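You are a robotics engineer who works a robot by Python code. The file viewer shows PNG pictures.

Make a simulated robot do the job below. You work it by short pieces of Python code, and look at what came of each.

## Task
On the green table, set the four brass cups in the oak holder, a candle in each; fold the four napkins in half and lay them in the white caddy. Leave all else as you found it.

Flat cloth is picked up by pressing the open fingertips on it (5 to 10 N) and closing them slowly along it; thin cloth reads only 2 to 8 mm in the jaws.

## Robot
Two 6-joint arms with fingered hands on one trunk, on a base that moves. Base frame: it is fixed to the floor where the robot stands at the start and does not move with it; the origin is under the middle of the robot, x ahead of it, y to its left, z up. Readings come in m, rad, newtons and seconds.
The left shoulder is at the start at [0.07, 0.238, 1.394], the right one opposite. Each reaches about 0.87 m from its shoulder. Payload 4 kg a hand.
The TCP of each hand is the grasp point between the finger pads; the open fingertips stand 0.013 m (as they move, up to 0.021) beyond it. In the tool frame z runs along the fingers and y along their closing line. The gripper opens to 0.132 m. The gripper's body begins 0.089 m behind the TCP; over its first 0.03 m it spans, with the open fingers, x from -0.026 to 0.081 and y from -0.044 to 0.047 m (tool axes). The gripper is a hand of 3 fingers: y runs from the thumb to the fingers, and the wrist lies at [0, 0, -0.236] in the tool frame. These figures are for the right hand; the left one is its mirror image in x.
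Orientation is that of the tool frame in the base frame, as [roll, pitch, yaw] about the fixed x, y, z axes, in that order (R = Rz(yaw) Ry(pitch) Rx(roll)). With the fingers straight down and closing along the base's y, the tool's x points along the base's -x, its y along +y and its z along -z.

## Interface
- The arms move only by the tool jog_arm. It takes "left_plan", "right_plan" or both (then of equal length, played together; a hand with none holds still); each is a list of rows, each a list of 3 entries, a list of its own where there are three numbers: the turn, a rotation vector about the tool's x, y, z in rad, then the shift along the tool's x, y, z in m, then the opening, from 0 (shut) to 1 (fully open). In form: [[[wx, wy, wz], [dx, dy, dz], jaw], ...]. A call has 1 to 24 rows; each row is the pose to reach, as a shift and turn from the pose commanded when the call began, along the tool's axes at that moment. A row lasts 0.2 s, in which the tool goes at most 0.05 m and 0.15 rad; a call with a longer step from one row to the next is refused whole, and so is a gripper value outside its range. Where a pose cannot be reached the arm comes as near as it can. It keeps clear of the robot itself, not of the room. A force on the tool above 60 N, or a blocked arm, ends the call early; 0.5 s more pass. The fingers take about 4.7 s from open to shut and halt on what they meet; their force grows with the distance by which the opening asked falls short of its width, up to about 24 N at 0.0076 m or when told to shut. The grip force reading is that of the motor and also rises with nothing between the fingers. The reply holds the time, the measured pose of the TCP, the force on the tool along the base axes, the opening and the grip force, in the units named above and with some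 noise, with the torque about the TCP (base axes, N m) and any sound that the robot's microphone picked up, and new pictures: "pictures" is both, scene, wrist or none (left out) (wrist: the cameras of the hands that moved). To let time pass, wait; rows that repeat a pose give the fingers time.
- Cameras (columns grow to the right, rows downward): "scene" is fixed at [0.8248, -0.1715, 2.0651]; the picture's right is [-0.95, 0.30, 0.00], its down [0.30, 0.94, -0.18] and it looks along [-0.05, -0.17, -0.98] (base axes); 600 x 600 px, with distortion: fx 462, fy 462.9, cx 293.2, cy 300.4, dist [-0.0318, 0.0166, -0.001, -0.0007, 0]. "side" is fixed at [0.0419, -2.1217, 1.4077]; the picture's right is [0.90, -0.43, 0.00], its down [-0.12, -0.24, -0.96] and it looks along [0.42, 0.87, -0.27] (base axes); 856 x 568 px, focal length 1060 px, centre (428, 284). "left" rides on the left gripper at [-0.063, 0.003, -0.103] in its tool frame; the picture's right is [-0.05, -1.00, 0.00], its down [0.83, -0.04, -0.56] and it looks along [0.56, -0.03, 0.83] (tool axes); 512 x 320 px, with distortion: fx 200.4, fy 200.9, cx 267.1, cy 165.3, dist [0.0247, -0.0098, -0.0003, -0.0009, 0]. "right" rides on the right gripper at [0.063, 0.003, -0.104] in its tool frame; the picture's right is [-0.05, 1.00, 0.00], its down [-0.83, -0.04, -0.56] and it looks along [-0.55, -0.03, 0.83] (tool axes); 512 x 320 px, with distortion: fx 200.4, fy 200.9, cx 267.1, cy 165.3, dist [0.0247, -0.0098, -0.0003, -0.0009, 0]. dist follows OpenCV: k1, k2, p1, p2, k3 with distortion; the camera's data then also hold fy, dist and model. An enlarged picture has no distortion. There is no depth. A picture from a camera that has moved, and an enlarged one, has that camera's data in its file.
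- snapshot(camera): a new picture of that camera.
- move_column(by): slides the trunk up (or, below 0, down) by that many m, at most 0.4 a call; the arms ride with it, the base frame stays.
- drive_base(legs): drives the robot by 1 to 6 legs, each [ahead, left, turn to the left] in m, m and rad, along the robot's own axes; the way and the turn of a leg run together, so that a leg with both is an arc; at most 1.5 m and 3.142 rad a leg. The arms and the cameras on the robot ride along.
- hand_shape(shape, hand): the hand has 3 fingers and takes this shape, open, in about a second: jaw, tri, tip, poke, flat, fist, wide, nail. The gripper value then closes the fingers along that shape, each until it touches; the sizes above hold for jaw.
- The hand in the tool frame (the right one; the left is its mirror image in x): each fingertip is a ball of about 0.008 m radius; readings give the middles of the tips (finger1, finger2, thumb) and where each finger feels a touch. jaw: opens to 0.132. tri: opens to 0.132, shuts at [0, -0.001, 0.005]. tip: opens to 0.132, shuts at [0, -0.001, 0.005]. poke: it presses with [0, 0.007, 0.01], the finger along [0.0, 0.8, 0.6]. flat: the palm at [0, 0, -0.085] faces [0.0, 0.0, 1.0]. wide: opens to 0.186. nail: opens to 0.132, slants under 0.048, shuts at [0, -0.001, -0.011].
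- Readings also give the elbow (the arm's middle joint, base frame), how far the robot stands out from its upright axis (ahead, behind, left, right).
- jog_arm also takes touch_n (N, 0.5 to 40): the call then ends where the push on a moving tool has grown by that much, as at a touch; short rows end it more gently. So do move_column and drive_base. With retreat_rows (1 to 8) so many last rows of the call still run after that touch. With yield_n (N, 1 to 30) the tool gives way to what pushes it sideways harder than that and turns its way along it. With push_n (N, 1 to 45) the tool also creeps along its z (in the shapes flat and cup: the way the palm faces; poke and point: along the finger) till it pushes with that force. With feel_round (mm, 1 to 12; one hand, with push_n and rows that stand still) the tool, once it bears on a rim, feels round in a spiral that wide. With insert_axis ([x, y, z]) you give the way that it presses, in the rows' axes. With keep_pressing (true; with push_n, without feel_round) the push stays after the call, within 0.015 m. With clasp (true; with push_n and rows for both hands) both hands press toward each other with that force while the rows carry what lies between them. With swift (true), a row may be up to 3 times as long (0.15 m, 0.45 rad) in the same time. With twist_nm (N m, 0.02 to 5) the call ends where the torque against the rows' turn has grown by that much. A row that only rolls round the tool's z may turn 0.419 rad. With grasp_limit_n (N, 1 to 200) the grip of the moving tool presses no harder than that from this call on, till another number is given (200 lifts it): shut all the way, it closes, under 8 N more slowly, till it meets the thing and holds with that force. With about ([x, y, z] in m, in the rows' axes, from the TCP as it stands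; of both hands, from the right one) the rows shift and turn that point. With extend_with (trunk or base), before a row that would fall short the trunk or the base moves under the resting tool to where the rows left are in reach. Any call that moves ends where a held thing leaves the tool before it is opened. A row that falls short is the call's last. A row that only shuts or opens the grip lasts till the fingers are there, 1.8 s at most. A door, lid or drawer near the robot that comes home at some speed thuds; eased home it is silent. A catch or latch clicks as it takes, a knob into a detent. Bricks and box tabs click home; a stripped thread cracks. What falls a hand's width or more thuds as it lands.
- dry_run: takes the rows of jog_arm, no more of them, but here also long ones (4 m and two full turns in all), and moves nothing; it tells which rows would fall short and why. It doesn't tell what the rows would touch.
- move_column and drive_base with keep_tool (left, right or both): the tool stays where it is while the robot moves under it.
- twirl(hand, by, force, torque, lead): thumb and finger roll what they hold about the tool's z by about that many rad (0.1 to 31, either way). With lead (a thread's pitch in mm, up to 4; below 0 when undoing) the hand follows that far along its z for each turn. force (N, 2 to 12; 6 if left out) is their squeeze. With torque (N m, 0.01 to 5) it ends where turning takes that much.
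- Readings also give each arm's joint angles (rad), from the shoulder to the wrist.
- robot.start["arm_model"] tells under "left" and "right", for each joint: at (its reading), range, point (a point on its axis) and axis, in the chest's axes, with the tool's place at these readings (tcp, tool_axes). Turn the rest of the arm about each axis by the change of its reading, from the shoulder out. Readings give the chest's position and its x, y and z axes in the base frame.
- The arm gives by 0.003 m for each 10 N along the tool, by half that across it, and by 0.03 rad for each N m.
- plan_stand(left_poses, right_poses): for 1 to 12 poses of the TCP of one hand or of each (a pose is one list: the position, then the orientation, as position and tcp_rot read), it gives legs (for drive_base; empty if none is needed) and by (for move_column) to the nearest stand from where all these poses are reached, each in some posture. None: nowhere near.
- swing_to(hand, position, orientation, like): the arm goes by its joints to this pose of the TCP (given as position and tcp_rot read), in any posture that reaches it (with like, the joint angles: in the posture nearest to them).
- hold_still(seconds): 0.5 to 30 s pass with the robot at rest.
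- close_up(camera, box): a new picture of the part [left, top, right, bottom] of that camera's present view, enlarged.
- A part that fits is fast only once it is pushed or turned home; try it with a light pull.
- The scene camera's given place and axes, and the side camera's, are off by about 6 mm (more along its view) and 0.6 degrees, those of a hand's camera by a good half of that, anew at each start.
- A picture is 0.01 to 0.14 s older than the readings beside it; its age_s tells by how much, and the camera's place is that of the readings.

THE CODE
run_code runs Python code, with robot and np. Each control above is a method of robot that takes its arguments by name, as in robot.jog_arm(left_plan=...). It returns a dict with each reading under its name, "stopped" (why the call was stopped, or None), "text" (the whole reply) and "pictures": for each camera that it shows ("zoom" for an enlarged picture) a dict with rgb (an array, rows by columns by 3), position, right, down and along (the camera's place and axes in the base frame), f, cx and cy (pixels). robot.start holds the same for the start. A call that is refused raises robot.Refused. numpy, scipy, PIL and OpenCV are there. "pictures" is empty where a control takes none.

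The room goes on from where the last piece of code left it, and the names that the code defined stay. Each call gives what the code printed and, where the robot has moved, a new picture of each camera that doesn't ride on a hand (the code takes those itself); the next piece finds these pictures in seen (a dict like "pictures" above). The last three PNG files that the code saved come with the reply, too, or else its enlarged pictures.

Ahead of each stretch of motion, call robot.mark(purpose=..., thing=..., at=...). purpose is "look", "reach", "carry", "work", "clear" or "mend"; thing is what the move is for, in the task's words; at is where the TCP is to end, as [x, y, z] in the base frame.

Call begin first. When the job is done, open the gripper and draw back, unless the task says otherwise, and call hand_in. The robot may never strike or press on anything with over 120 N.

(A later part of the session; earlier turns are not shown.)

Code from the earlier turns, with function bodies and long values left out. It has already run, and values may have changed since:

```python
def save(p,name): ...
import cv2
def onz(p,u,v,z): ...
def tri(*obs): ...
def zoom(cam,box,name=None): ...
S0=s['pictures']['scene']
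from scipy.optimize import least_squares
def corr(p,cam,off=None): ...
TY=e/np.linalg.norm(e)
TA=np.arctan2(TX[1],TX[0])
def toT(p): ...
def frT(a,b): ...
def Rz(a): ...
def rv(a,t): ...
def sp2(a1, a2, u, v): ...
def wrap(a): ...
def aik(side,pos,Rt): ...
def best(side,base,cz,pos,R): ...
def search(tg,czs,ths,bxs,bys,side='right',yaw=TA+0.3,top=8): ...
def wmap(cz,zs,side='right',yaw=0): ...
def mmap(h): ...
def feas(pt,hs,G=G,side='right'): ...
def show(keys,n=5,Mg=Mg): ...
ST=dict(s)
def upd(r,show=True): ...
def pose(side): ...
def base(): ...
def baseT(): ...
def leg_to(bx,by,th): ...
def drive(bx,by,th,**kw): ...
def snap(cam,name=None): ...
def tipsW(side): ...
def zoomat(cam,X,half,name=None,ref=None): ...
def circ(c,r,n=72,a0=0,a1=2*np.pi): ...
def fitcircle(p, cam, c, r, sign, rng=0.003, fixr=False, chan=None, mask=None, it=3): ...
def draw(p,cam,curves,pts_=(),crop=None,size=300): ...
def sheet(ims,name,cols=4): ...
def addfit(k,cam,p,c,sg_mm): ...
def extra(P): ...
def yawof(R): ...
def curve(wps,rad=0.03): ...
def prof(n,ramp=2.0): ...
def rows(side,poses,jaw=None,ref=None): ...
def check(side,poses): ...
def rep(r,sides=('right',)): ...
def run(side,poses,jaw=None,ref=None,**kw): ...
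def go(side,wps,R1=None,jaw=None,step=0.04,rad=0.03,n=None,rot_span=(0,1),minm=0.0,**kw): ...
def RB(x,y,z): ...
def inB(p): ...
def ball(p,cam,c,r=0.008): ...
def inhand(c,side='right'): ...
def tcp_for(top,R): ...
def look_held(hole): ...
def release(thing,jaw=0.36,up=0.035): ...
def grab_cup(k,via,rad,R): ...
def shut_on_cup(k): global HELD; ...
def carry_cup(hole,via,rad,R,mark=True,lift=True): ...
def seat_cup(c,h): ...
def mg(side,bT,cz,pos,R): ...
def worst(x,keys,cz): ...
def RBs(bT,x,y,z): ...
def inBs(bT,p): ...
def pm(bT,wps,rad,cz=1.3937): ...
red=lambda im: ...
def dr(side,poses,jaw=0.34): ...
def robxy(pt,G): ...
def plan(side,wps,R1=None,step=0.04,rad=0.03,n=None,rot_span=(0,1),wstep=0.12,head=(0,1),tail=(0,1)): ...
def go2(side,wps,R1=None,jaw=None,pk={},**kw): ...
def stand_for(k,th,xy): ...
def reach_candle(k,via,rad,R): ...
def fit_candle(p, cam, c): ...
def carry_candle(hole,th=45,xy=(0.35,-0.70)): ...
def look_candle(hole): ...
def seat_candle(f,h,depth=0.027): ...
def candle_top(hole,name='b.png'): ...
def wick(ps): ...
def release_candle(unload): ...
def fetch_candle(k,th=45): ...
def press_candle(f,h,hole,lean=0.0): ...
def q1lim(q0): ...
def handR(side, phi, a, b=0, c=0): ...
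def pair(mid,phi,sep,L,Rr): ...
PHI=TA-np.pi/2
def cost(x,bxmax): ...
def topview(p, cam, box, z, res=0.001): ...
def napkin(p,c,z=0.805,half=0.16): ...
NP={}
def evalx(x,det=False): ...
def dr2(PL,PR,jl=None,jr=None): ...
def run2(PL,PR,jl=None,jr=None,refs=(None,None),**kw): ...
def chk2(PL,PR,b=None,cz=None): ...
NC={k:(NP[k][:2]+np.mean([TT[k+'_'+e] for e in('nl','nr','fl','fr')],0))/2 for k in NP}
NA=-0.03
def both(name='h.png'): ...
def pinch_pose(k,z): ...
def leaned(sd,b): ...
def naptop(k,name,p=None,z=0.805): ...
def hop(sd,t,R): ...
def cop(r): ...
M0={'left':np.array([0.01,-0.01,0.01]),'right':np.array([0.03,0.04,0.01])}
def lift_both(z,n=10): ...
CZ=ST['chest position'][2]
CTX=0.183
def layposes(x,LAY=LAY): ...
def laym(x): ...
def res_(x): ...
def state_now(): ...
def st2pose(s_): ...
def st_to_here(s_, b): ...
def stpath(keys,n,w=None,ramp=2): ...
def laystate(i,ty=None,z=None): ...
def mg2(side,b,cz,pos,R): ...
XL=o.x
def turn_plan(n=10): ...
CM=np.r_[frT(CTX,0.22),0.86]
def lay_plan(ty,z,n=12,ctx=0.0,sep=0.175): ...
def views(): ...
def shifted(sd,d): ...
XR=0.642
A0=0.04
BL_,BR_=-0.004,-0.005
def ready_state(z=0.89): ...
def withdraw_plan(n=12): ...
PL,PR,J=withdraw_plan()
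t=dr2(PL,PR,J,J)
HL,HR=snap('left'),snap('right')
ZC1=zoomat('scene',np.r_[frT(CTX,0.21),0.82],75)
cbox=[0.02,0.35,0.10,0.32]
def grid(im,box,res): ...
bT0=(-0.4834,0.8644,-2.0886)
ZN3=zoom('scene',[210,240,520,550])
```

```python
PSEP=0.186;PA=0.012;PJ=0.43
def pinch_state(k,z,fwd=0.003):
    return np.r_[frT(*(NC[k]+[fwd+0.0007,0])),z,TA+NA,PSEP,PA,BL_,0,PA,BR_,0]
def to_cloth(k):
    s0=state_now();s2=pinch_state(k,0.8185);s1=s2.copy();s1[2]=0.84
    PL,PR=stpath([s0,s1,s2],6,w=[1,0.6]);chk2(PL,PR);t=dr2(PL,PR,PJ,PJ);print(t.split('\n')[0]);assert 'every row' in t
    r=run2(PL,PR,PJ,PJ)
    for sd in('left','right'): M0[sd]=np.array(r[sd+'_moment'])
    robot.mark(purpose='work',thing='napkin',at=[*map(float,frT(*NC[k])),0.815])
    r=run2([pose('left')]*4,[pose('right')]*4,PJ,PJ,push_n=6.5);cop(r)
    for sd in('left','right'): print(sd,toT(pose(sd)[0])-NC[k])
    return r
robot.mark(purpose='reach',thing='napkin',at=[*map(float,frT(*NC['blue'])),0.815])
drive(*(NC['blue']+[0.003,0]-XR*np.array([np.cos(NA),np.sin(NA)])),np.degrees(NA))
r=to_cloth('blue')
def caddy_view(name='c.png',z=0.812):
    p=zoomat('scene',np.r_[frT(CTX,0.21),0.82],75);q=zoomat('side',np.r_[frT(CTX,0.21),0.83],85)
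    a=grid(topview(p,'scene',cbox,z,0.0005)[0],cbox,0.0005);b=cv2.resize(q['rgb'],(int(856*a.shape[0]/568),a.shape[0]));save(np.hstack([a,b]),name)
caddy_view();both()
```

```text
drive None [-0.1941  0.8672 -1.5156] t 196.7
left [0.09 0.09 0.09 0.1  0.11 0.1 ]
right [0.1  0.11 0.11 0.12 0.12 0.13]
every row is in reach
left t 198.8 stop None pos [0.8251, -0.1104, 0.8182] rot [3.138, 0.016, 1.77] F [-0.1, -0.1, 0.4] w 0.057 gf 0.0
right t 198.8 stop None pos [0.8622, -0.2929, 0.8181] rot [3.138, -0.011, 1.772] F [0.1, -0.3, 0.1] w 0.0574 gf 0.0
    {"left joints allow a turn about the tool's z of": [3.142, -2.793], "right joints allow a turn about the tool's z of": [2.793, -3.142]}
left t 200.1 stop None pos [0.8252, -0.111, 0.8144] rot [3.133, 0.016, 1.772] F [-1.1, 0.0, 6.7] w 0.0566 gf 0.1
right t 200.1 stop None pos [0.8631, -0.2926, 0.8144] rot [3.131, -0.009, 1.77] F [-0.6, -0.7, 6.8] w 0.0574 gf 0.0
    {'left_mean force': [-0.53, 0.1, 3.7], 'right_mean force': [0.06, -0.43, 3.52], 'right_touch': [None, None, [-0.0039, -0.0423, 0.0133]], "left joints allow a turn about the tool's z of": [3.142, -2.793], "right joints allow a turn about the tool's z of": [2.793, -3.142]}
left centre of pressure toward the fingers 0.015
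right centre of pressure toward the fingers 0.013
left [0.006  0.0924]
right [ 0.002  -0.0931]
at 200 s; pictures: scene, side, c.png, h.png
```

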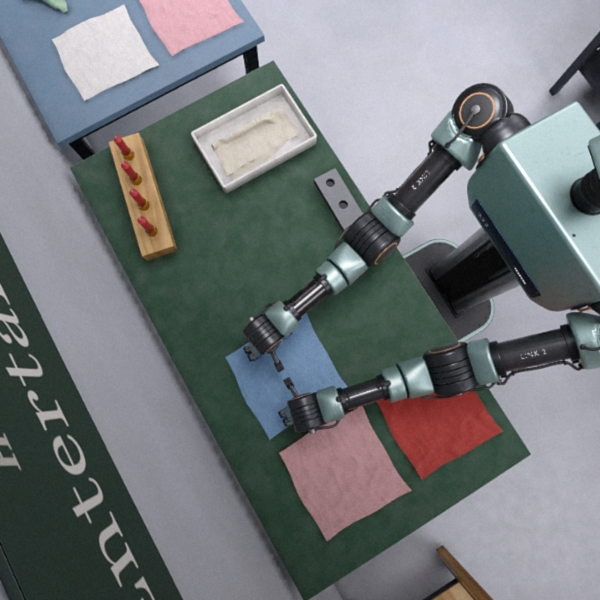

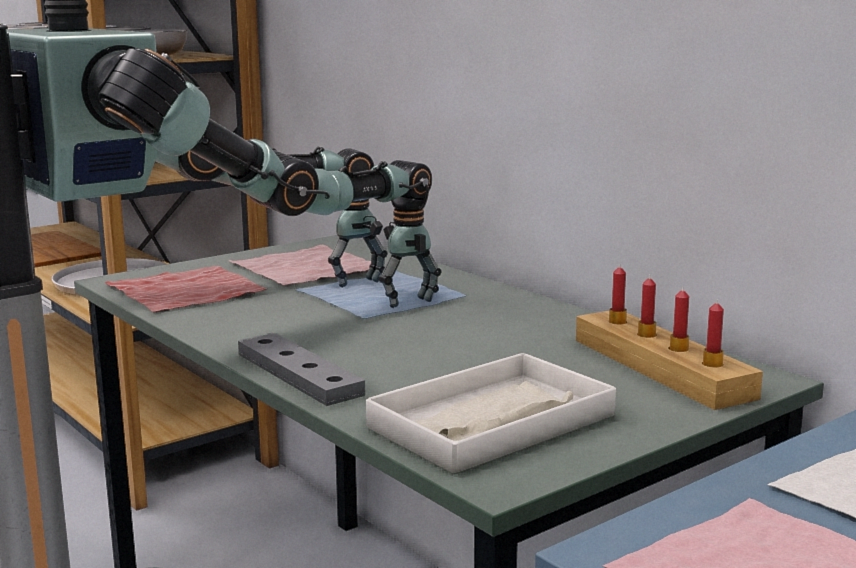

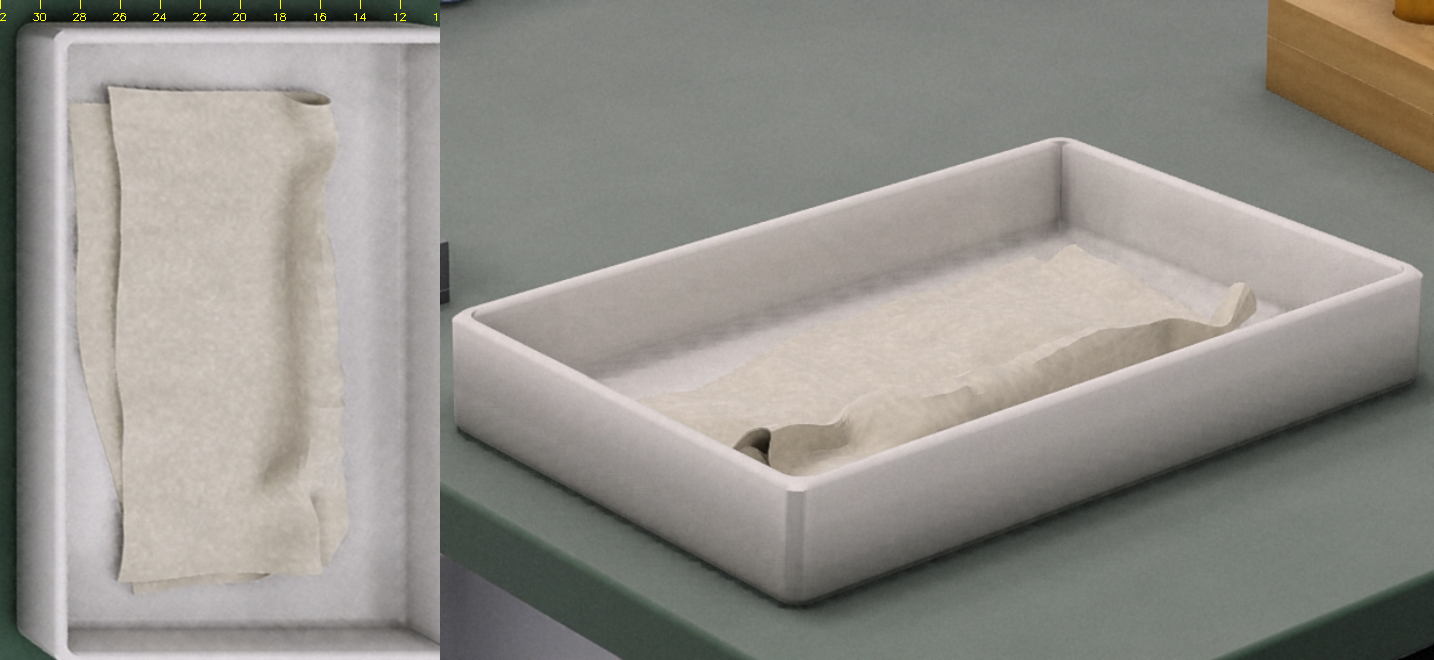

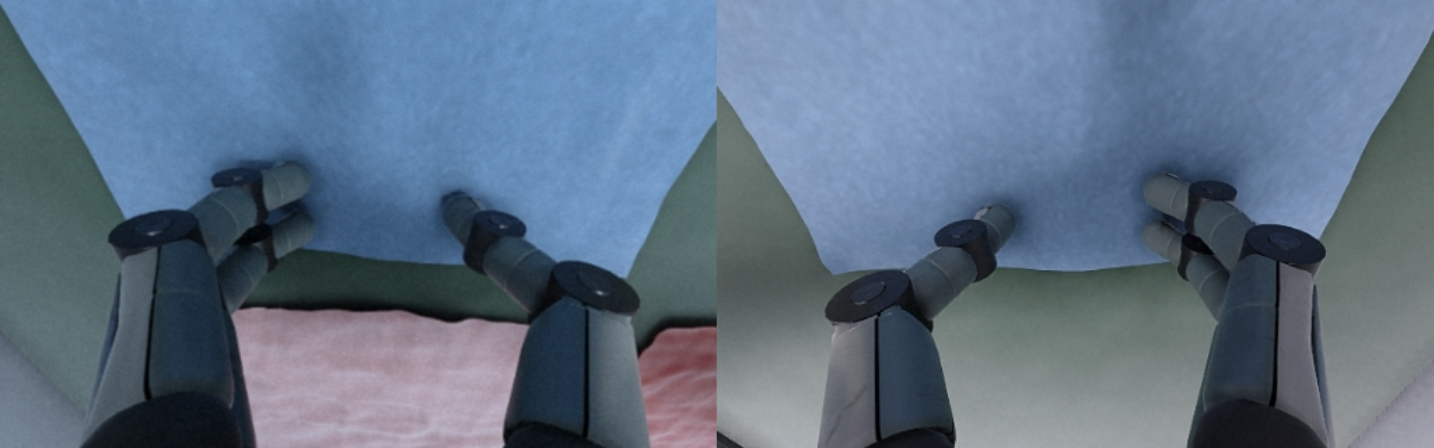

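```python
def shut_cloth(k,bl=-0.004,br=-0.003,n=15):
    r=run2([leaned('left',bl)]*n,[leaned('right',br)]*n,0.0,0.0,push_n=6,grasp_limit_n=24)
    print(r['left_fingertips'],r['right_fingertips'])
    both();zoomat('side',np.r_[frT(*NC[k]),0.83],60,'b.png')
    save(np.hstack([naptop(k,None,ZN3),naptop(k,None)]),'a.png');return r
r=shut_cloth('blue')
```

```text
left t 203.8 stop None pos [0.8255, -0.1112, 0.812] rot [3.133, 0.017, 1.772] F [0.8, 0.0, 6.0] w 0.0103 gf 24.4
right t 203.8 stop None pos [0.8621, -0.2924, 0.8126] rot [3.128, -0.011, 1.77] F [-1.0, -0.6, 6.7] w 0.0106 gf 23.8
    {'left_mean force': [0.54, -0.33, 5.11], 'right_mean force': [0.54, -0.11, 5.4], "left joints allow a turn about the tool's z of": [3.142, -2.793], "right joints allow a turn about the tool's z of": [2.793, -3.142]}
[[-0.0119, -0.0019, 0.0032], [0.0121, 0.0041, -0.0008], [0.0008, -0.0122, 0.0005]] [[0.0118, 0.014, 0.0025], [-0.0121, 0.0129, 0.002], [-0.0001, -0.0015, -0.0003]]
at 204 s; pictures: scene, side, h.png, b.png, a.png
```

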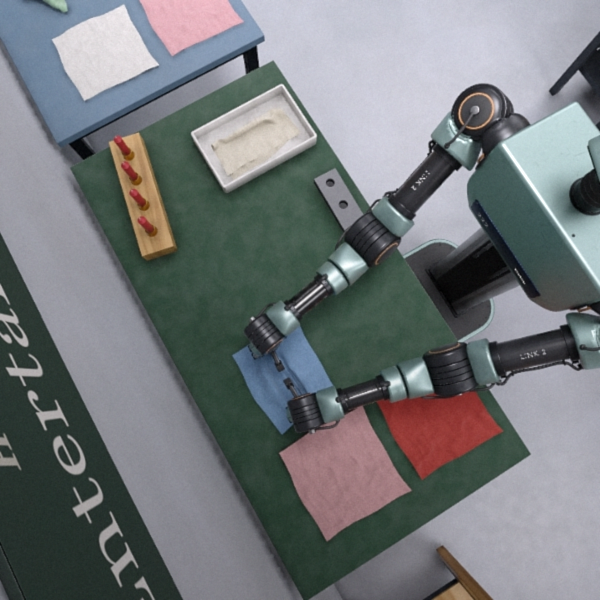

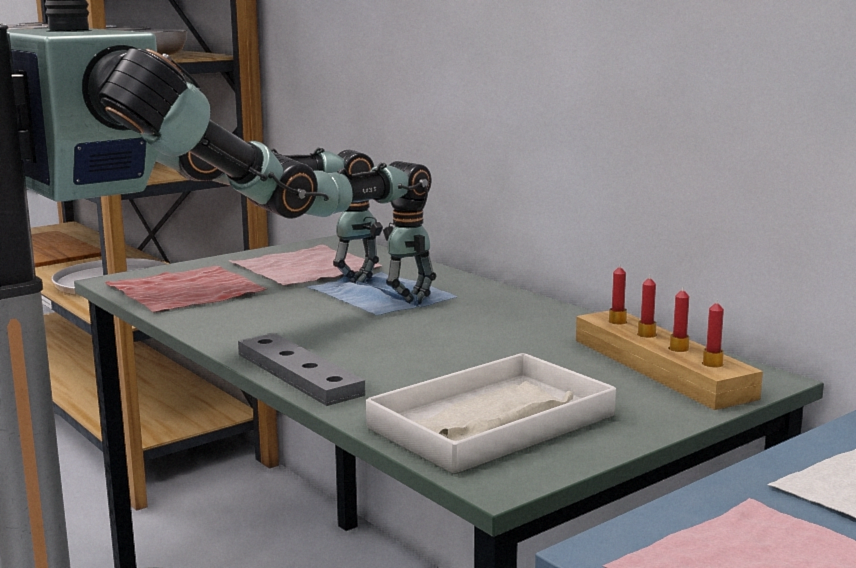

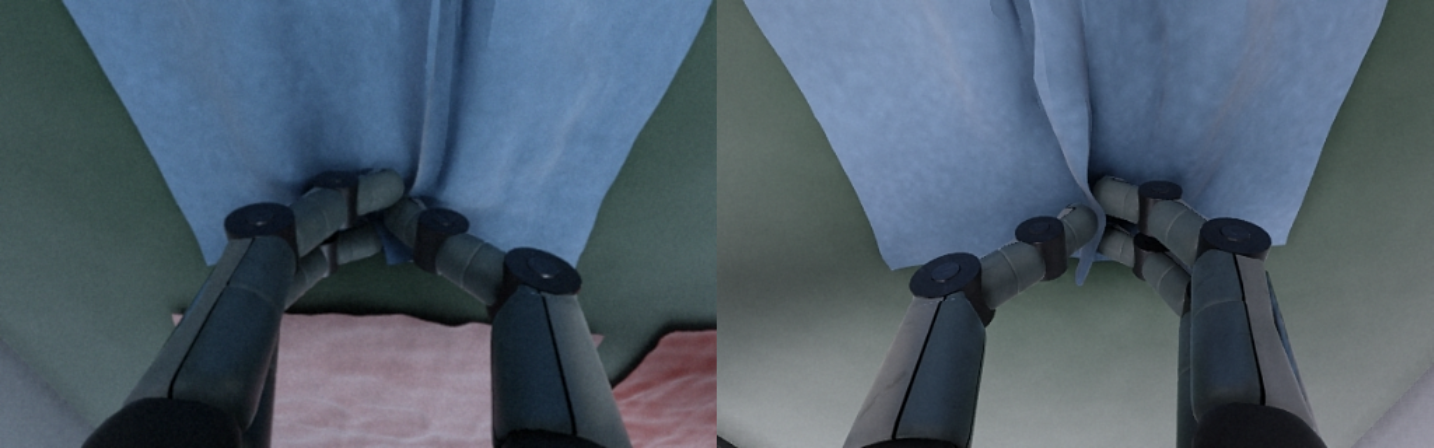

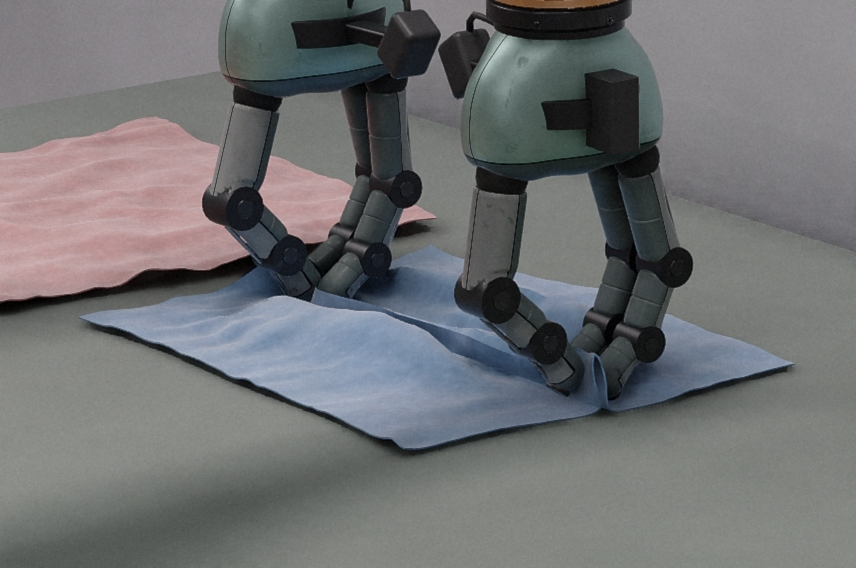

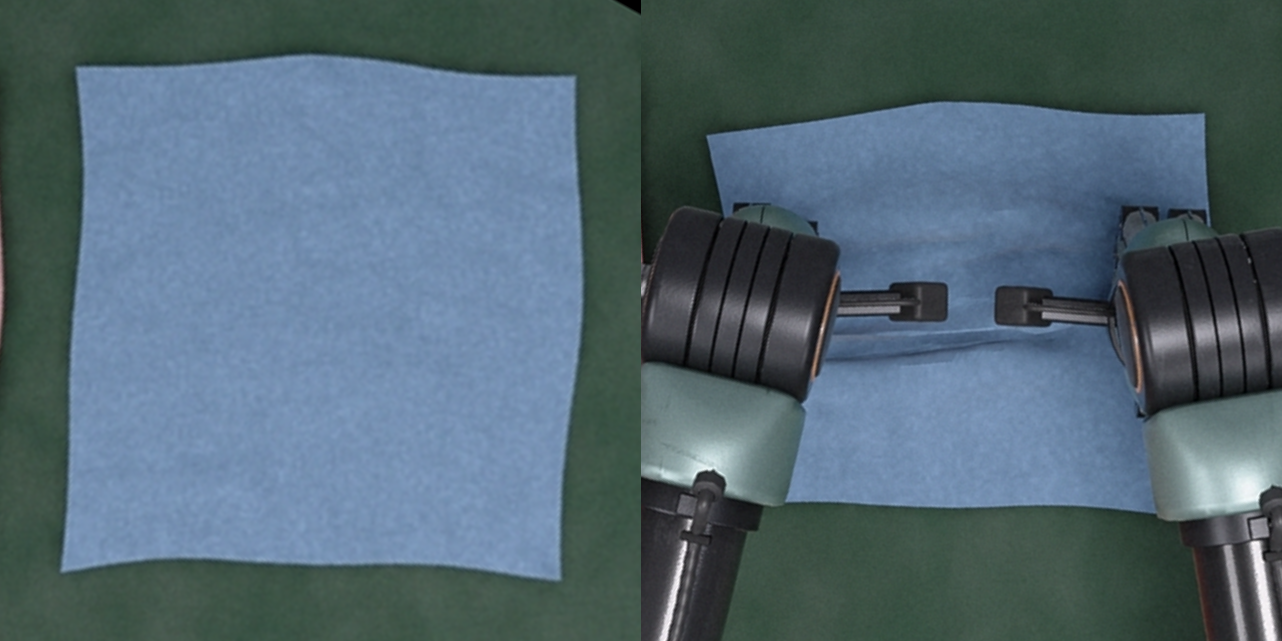

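```python
SEP=0.183
o=least_squares(res_,XL,bounds=(np.r_[-0.4,0.4,-1.5,np.tile([-.3,-.7,-.3,-.6],4)],np.r_[-0.165,0.9,0,np.tile([.9,.6,.9,.6],4)]),diff_step=1e-4,max_nfev=60)
XL=o.x;print(o.cost,XL[:2],np.degrees(XL[2]));print(np.degrees(XL[3:]).reshape(-1,4).round(0));print(laym(XL).round(2))
bL=np.r_[frT(XL[0],XL[1]),TA+XL[2]]
def lift_turn_plan(n=19,zc=0.937):
    s0=state_now();su=s0.copy();su[2]=0.925;su[4]=s0[4]-0.001
    s1=st_to_here(laystate(0,z=zc),bL);s1[4]=s0[4]-0.003;b=base();fw=np.array([np.cos(b[2]),np.sin(b[2])]);lf=np.array([-fw[1],fw[0]])
    def mk(x):
        m=(su+s1)/2;m[3]=su[3]+wrap(s1[3]-su[3])/2;m[:2]+=x[0]*fw+x[1]*lf;m[2]=zc;m[[5,6,8,9]]+=x[2:6]
        a=s0.copy();a[2]=0.87
        return stpath([s0,a,su,m,s1],n,w=[1,1,0.95,0.95])
    def f(x):
        PL,PR=mk(x);m=np.array([mg2('left',b,CZ,*p)[0] for p in PL[8:]]+[mg2('right',b,CZ,*p)[0] for p in PR[8:]])
        return np.r_[x*[4,4,1,1,1,1],20*np.maximum(0,0.04-m)]
    x=least_squares(f,np.array([0.02,0.02,0,-0.03,0.03,0.0]),diff_step=1e-3,max_nfev=20).x;print(x)
    PL,PR=mk(x)
    # the commanded pose lies some 3 mm under the measured one while the hands press
    up=lambda P:[(p+[0,0,0.003*min(1,(i+1)/3)],R) for i,(p,R) in enumerate(P)]
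    return up(PL),up(PR)
PL,PR=lift_turn_plan();chk2(PL,PR);t=dr2(PL,PR,0,0);print(t);assert 'every row' in t
r=run2(PL,PR,0.0,0.0)
s_=state_now();print(s_)
both();zoomat('side',s_[:3]-[0,0,0.05],70,'b.png');zoomat('scene',s_[:3]-[0,0,0.05],75,'a.png')
```

```text
0.2112753747756171 [-0.1818  0.7374] -53.2158603219953
[[  3. -13.  31.  11.]
 [  3. -16.  24.   9.]
 [  0. -25.  18.   1.]
 [  1. -21.  16.   0.]]
[[0.08 0.04]
 [0.09 0.05]
 [0.05 0.16]
 [0.05 0.16]]
[ 0.016   0.0029  0.      0.      0.0882 -0.0416]
left [0.11 0.1  0.09 0.09 0.08 0.08 0.07 0.07 0.07 0.07 0.08 0.09 0.1  0.11
 0.11 0.1  0.09 0.09 0.08]
right [0.12 0.11 0.11 0.1  0.1  0.09 0.09 0.09 0.09 0.09 0.08 0.05 0.03 0.03
 0.03 0.03 0.03 0.03 0.03]
every row is in reach
left fingertips at the last pose, as now bent (base frame): [[0.823, -0.124, 0.933], [0.838, -0.104, 0.937], [0.819, -0.109, 0.932]]
right fingertips at the last pose, as now bent (base frame): [[0.77, -0.271, 0.939], [0.76, -0.289, 0.927], [0.752, -0.278, 0.939]]
left t 208.1 stop None pos [0.8279, -0.1139, 0.9355] rot [2.913, 0.051, 1.126] F [-0.4, -1.5, -0.3] w 0.0065 gf 24.3
right t 208.1 stop None pos [0.7522, -0.2784, 0.9379] rot [-2.939, -0.543, 1.127] F [1.2, 1.9, -0.5] w 0.008 gf 24.2
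    {"left joints allow a turn about the tool's z of": [2.443, -3.491], "right joints allow a turn about the tool's z of": [2.094, -3.84]}
[ 0.79   -0.1961  0.9367 -0.4313  0.1811  0.0541 -0.2279 -0.0138  0.5452
  0.1961 -0.0109]
at 209 s; pictures: scene, side, h.png, b.png, a.png
```

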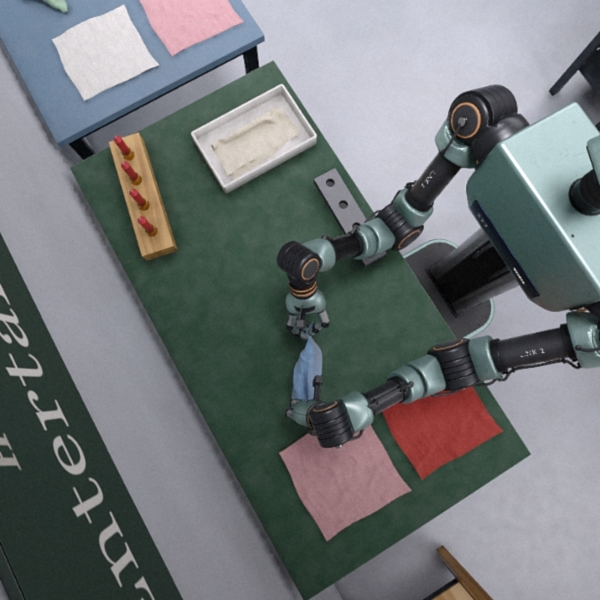

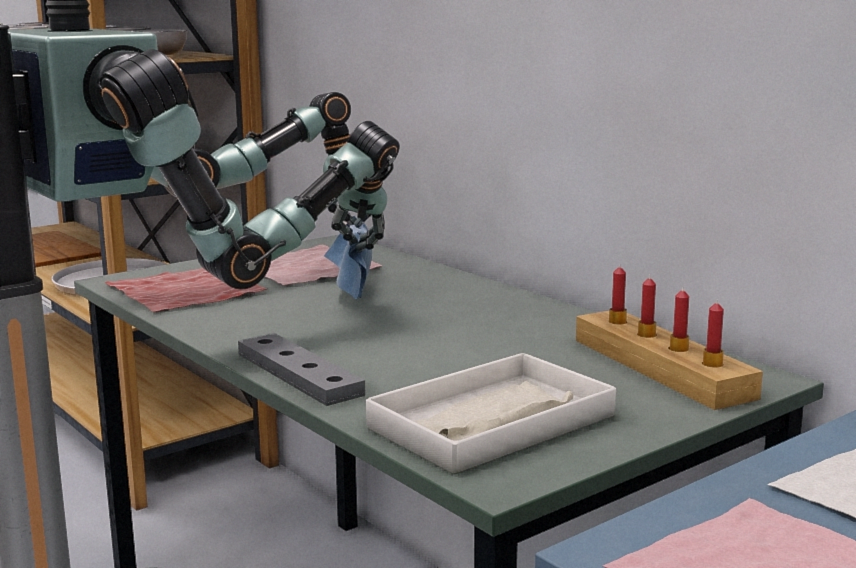

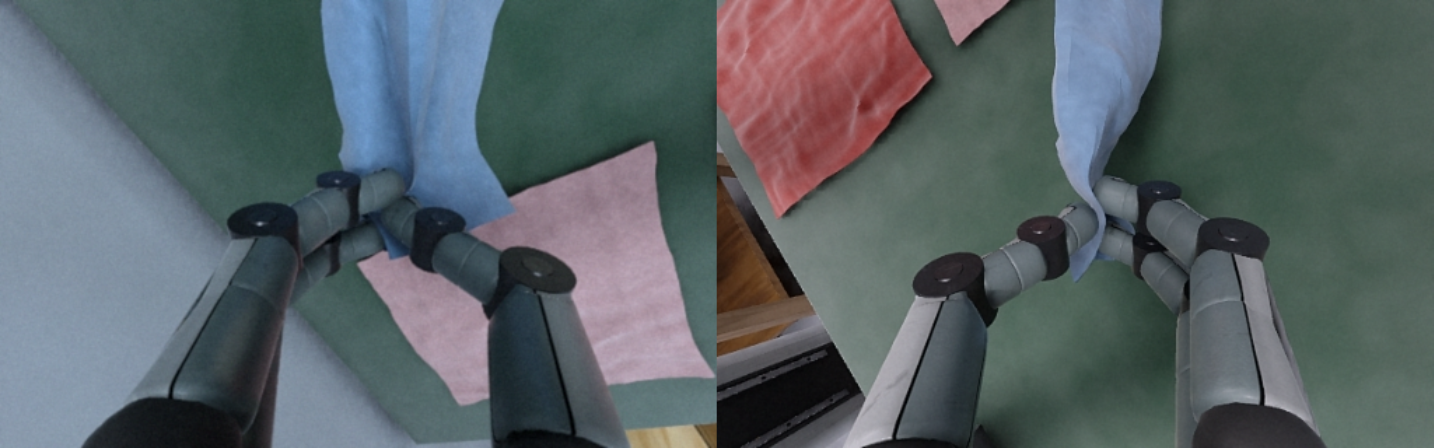

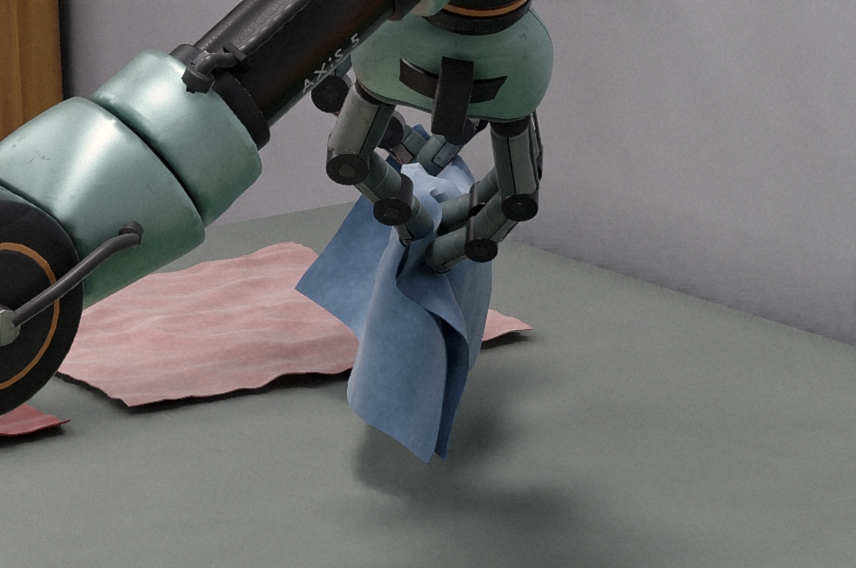

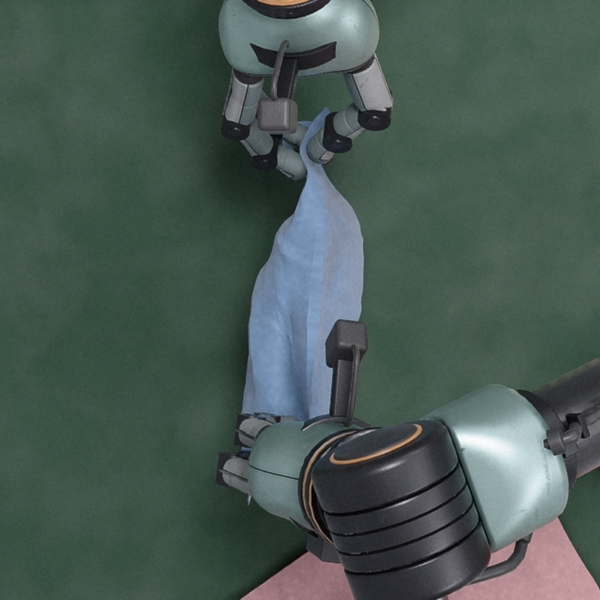

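```python
def leg_between(a,b):
    wa=np.r_[frT(a[0],a[1]),TA+np.radians(a[2])];D=Rz(-wa[2])[:2,:2]@(frT(b[0],b[1])-wa[:2]);t=np.radians(b[2]-a[2])
    v=Rz(-t/2)[:2,:2]@D/np.sinc(t/2/np.pi);return [float(v[0]),float(v[1]),float(t)]
def drive_to_caddy(pre=0.09,dy=0.0):
    end=(XL[0],XL[1]+dy,np.degrees(XL[2]));mid=(end[0],end[1]+pre,end[2])
    legs=[leg_between(baseT(),mid),leg_between(mid,end)] if pre else [leg_between(baseT(),end)]
    r=upd(robot.drive_base(legs=legs));print('drive',r['stopped'],baseT());rep(r,('left','right'))
    s_=state_now();print(toT(s_),s_[2:],PHI);return r
robot.mark(purpose='carry',thing='napkin',at=[*map(float,frT(CTX,0.17)),0.835])
drive_to_caddy()
both();zoomat('side',CM,95,'b.png');zoomat('scene',CM,80,'a.png')
```

```text
drive None [ -0.1768   0.7395 -52.9099]
left t 212.6 stop None pos [0.8043, -0.7984, 0.9363] rot [2.913, 0.051, 0.225] F [-0.9, -0.9, -0.1] w 0.0049 gf 24.6
right t 212.6 stop None pos [0.6281, -0.8418, 0.9381] rot [-2.939, -0.545, 0.229] F [1.8, 0.3, -0.5] w 0.0065 gf 23.8
[0.1869 0.2712] [ 0.9372 -1.3293  0.1815  0.0548 -0.2277 -0.0169  0.5472  0.1961 -0.0109] -1.3433439575567963
at 213 s; pictures: scene, side, h.png, b.png, a.png
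```

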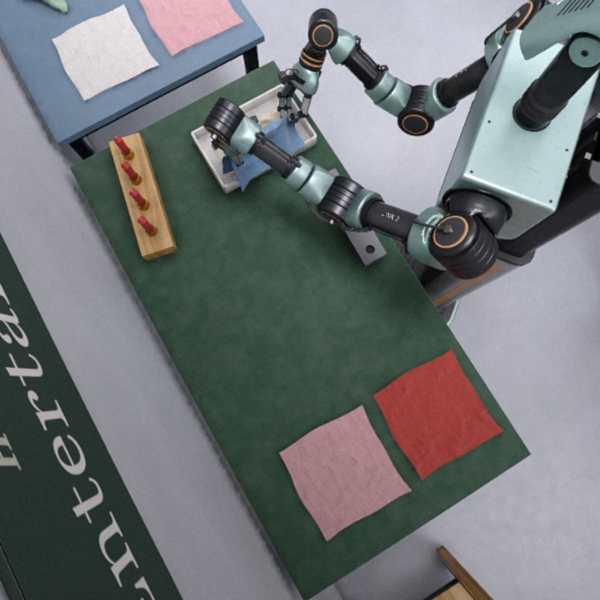

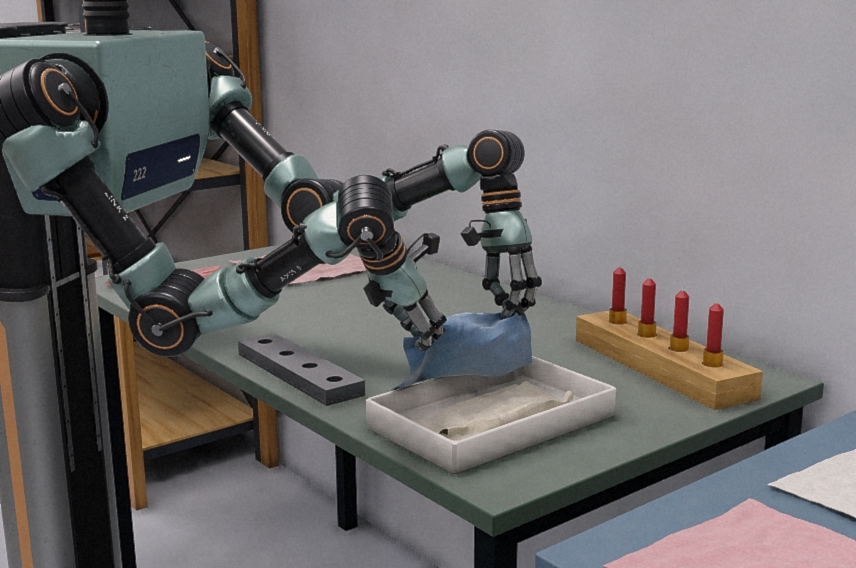

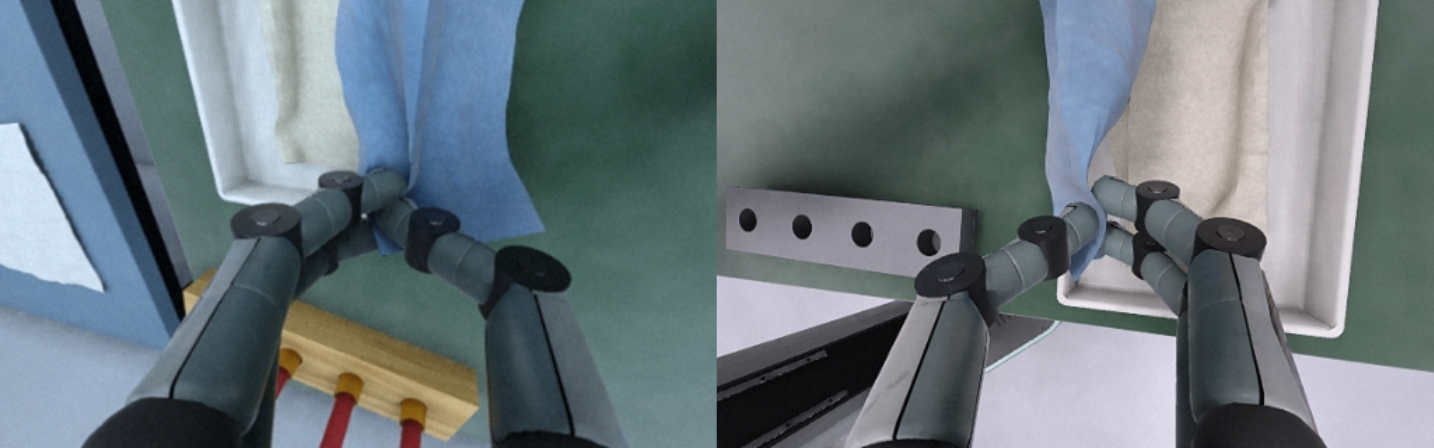

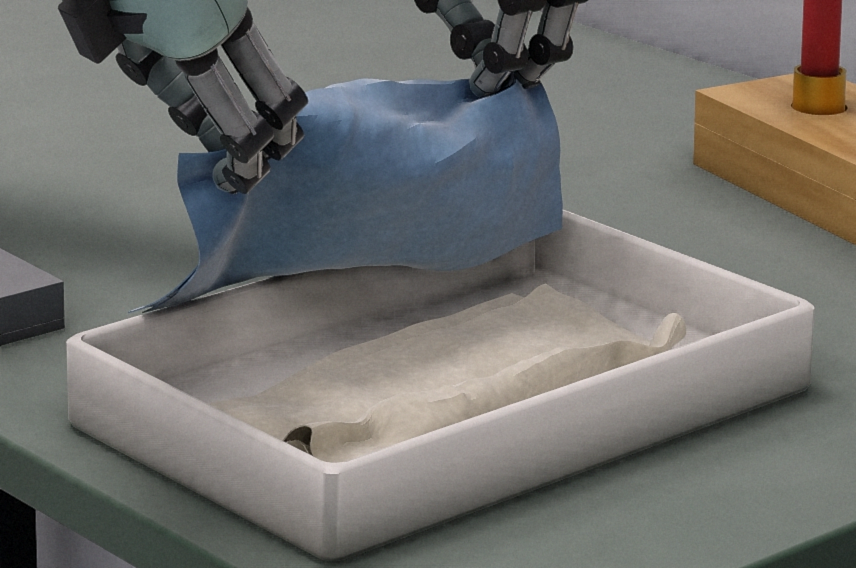

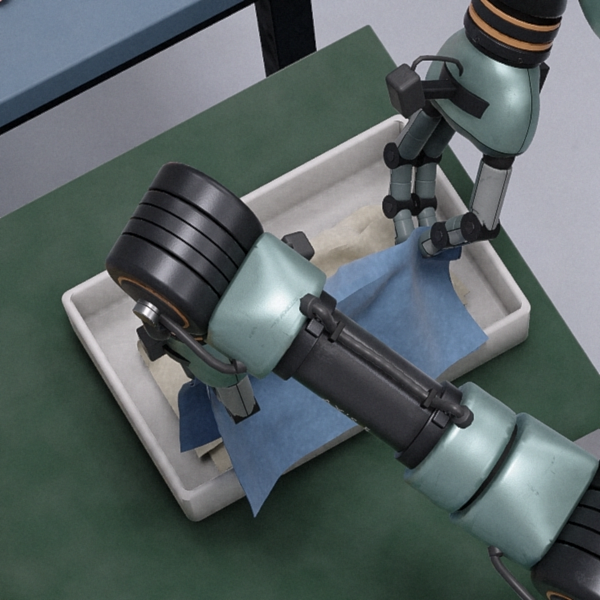

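```python
pS=zoomat('side',CM,95);pC=zoomat('scene',CM,80);pL=snap('left');pR=snap('right')
cS,cC,cL=corr(pS,'side'),corr(pC,'scene'),corr(pL,'left')
def T3(X): return np.r_[toT(X),X[2]]
for nm,ob in (('lead left',((cS,562,233),(cC,181,452))),('trail left',((cC,256,518),(cL,544/1.4,232/1.4))),('right',((cS,131,310),(cC,486,339))),('fold right',((cS,179,153),(cC,461,253)))):
    X,e=tri(*ob);print(nm,T3(X),np.round(e,4),'from left TCP',np.linalg.norm(X-pose('left')[0]).round(3),'from right',np.linalg.norm(X-pose('right')[0]).round(3))
print(T3(pose('left')[0]),T3(pose('right')[0]))
zoomat('side',pose('left')[0]-[0,0,0.05],45,'b.png');zoomat('scene',pose('left')[0]-[0,0,0.06],40,'a.png')
```

```text
lead left [0.3195 0.2699 0.8415] [0. 0.] from left TCP 0.104 from right 0.243
trail left [0.3011 0.3621 0.8792] [0.0001 0.0001] from left TCP 0.109 from right 0.232
right [0.073 0.312 0.847] [0.0006 0.0006] from left TCP 0.227 from right 0.103
fold right [0.0807 0.2842 0.9325] [0.0006 0.0006] from left TCP 0.197 from right 0.022
[0.2777 0.2725 0.9363] [0.0962 0.27   0.9381]
at 213 s; pictures: b.png, a.png
```

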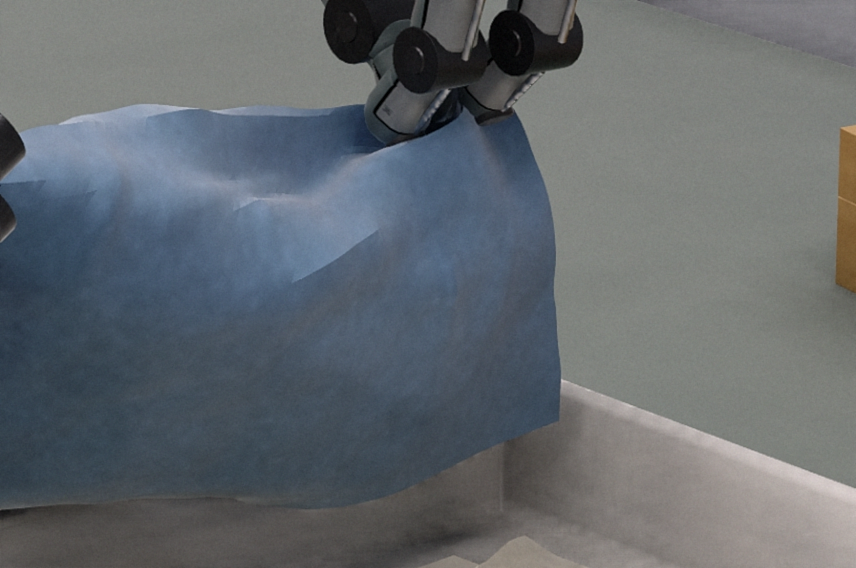

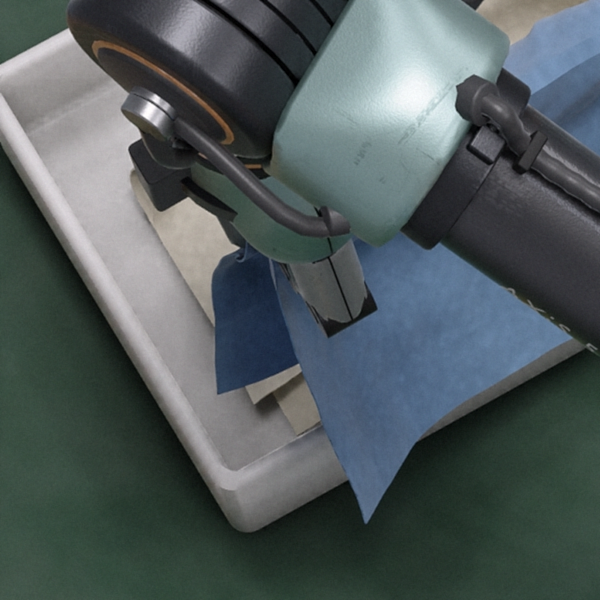

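```python
def lay_plan(ty,z,n=13,ctx=0.0,zs=0.812):
    s0=state_now();sep=s0[4]-0.002;A=[laystate(i) for i in range(3)]
    def k(w,ty_,z_):
        x=A[0]*w[0]+A[1]*w[1]+A[2]*w[2];x[:2]=frT(CTX+ctx,ty_);x[2]=z_;x[4]=sep;return x
    k0=k((0.65,0.35,0),ty+0.099,min(zs+0.102,s0[2]-0.005));k1=k((0,0.85,0.15),ty+0.068,zs+0.08);k2=k((0,0.4,0.6),ty+0.032,(zs+0.08+z)/2+0.002);k3=k((0,0,1),ty,z)
    return stpath([s0,k0,k1,k2,k3],n)
PL,PR=lay_plan(0.163,0.843,ctx=-0.003);chk2(PL,PR);t=dr2(PL,PR,0,0);print(t);assert 'every row' in t
r=run2(PL,PR,0.0,0.0)
s_=state_now();print(toT(s_),s_[2:])
views()
```

```text
left [0.06 0.05 0.04 0.04 0.04 0.05 0.05 0.05 0.06 0.07 0.08 0.04 0.01]
right [0.04 0.05 0.06 0.07 0.09 0.11 0.13 0.15 0.17 0.18 0.2  0.21 0.21]
every row is in reach
left fingertips at the last pose, as now bent (base frame): [[0.81, -0.91, 0.838], [0.835, -0.91, 0.843], [0.821, -0.901, 0.838]]
right fingertips at the last pose, as now bent (base frame): [[0.663, -0.957, 0.842], [0.641, -0.962, 0.835], [0.648, -0.947, 0.843]]
left t 217.2 stop None pos [0.8219, -0.9075, 0.8426] rot [2.717, 0.01, 0.227] F [-1.3, -0.5, -0.4] w 0.0046 gf 24.4
right t 217.2 stop None pos [0.6469, -0.9479, 0.8425] rot [-3.124, -0.321, 0.23] F [1.1, 0.4, 0.0] w 0.0046 gf 24.4
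    {"left joints allow a turn about the tool's z of": [2.443, -3.316], "right joints allow a turn about the tool's z of": [2.269, -3.665]}
[0.1804 0.1623] [ 0.8426 -1.3439  0.1796  0.0099 -0.4246  0.0001  0.3209  0.0186  0.003 ]
at 217 s; pictures: scene, side, h.png, b.png, a.png
```

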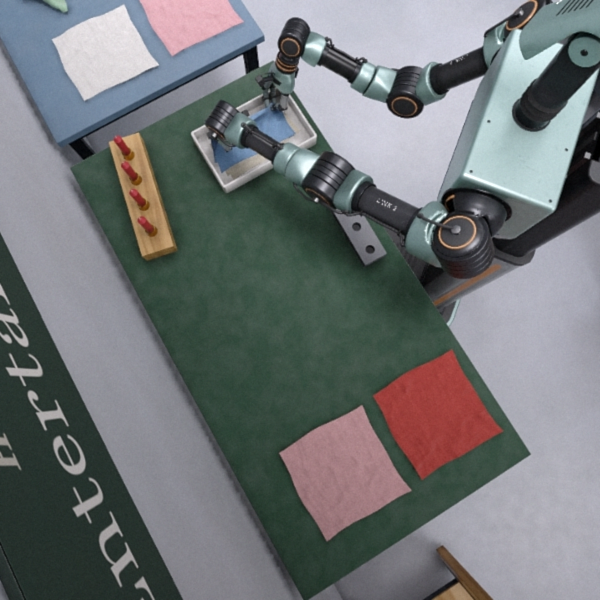

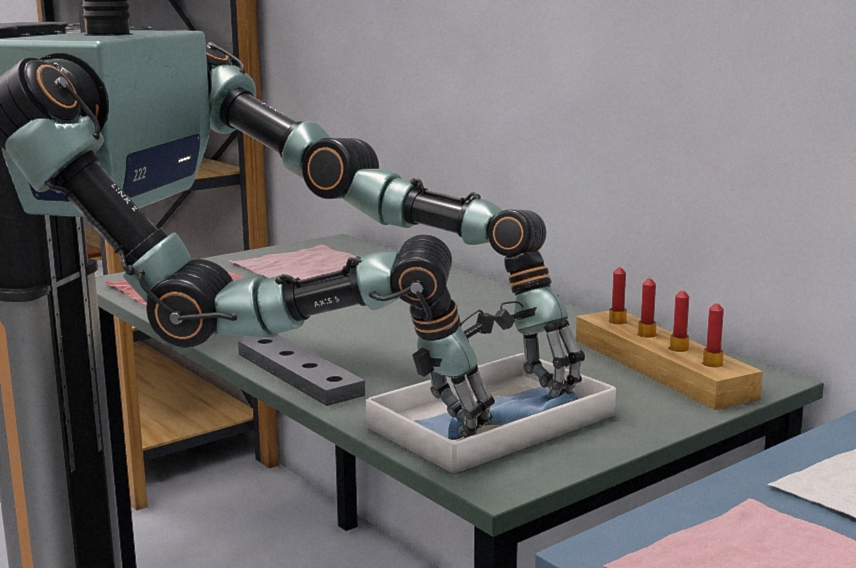

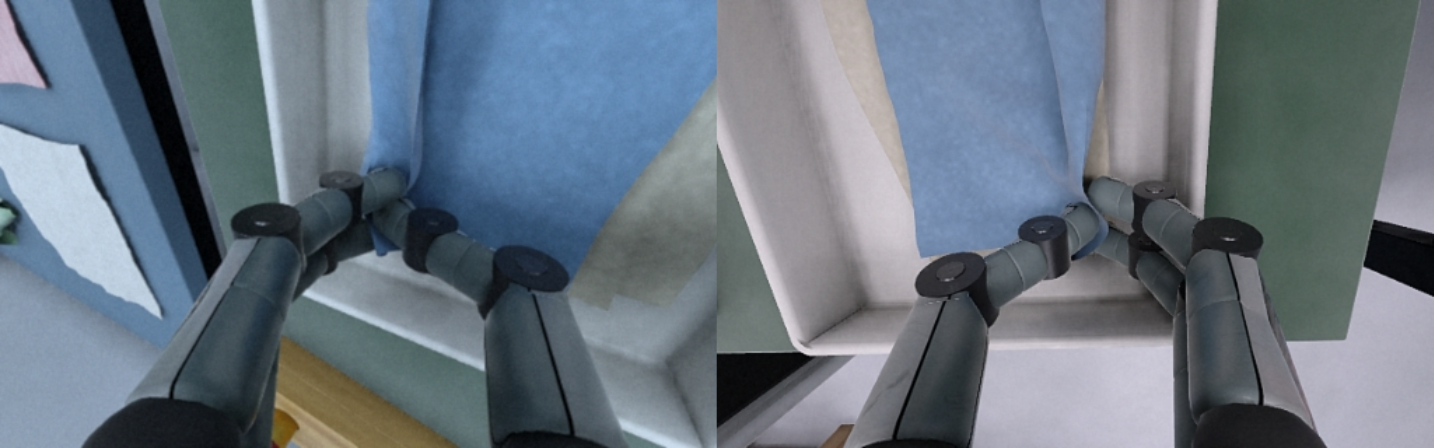

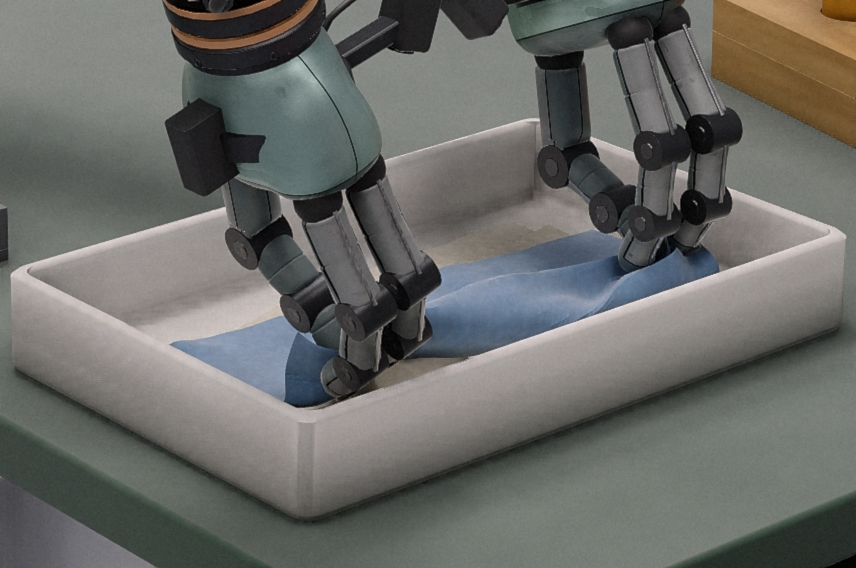

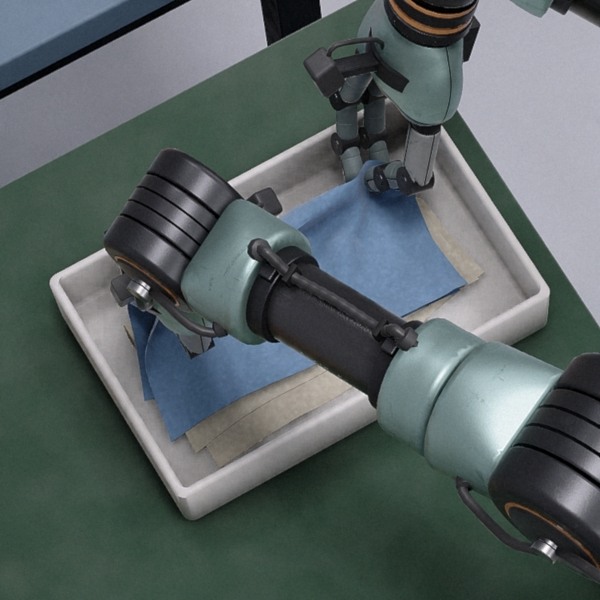

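```python
pC=zoomat('scene',np.r_[frT(CTX,0.21),0.82],75);pL=snap('left');pR=snap('right')
save(np.hstack([grid(topview(p,c,cbox,0.813,0.0005)[0],cbox,0.0005) for p,c in ((pL,'left'),(pR,'right'),(pC,'scene'))]),'c.png')
zoomat('side',np.r_[frT(0.29,0.19),0.83],42,'b.png');zoomat('scene',np.r_[frT(0.29,0.2),0.82],36,'a.png')
```

```text
at 217 s; pictures: c.png, b.png, a.png
```

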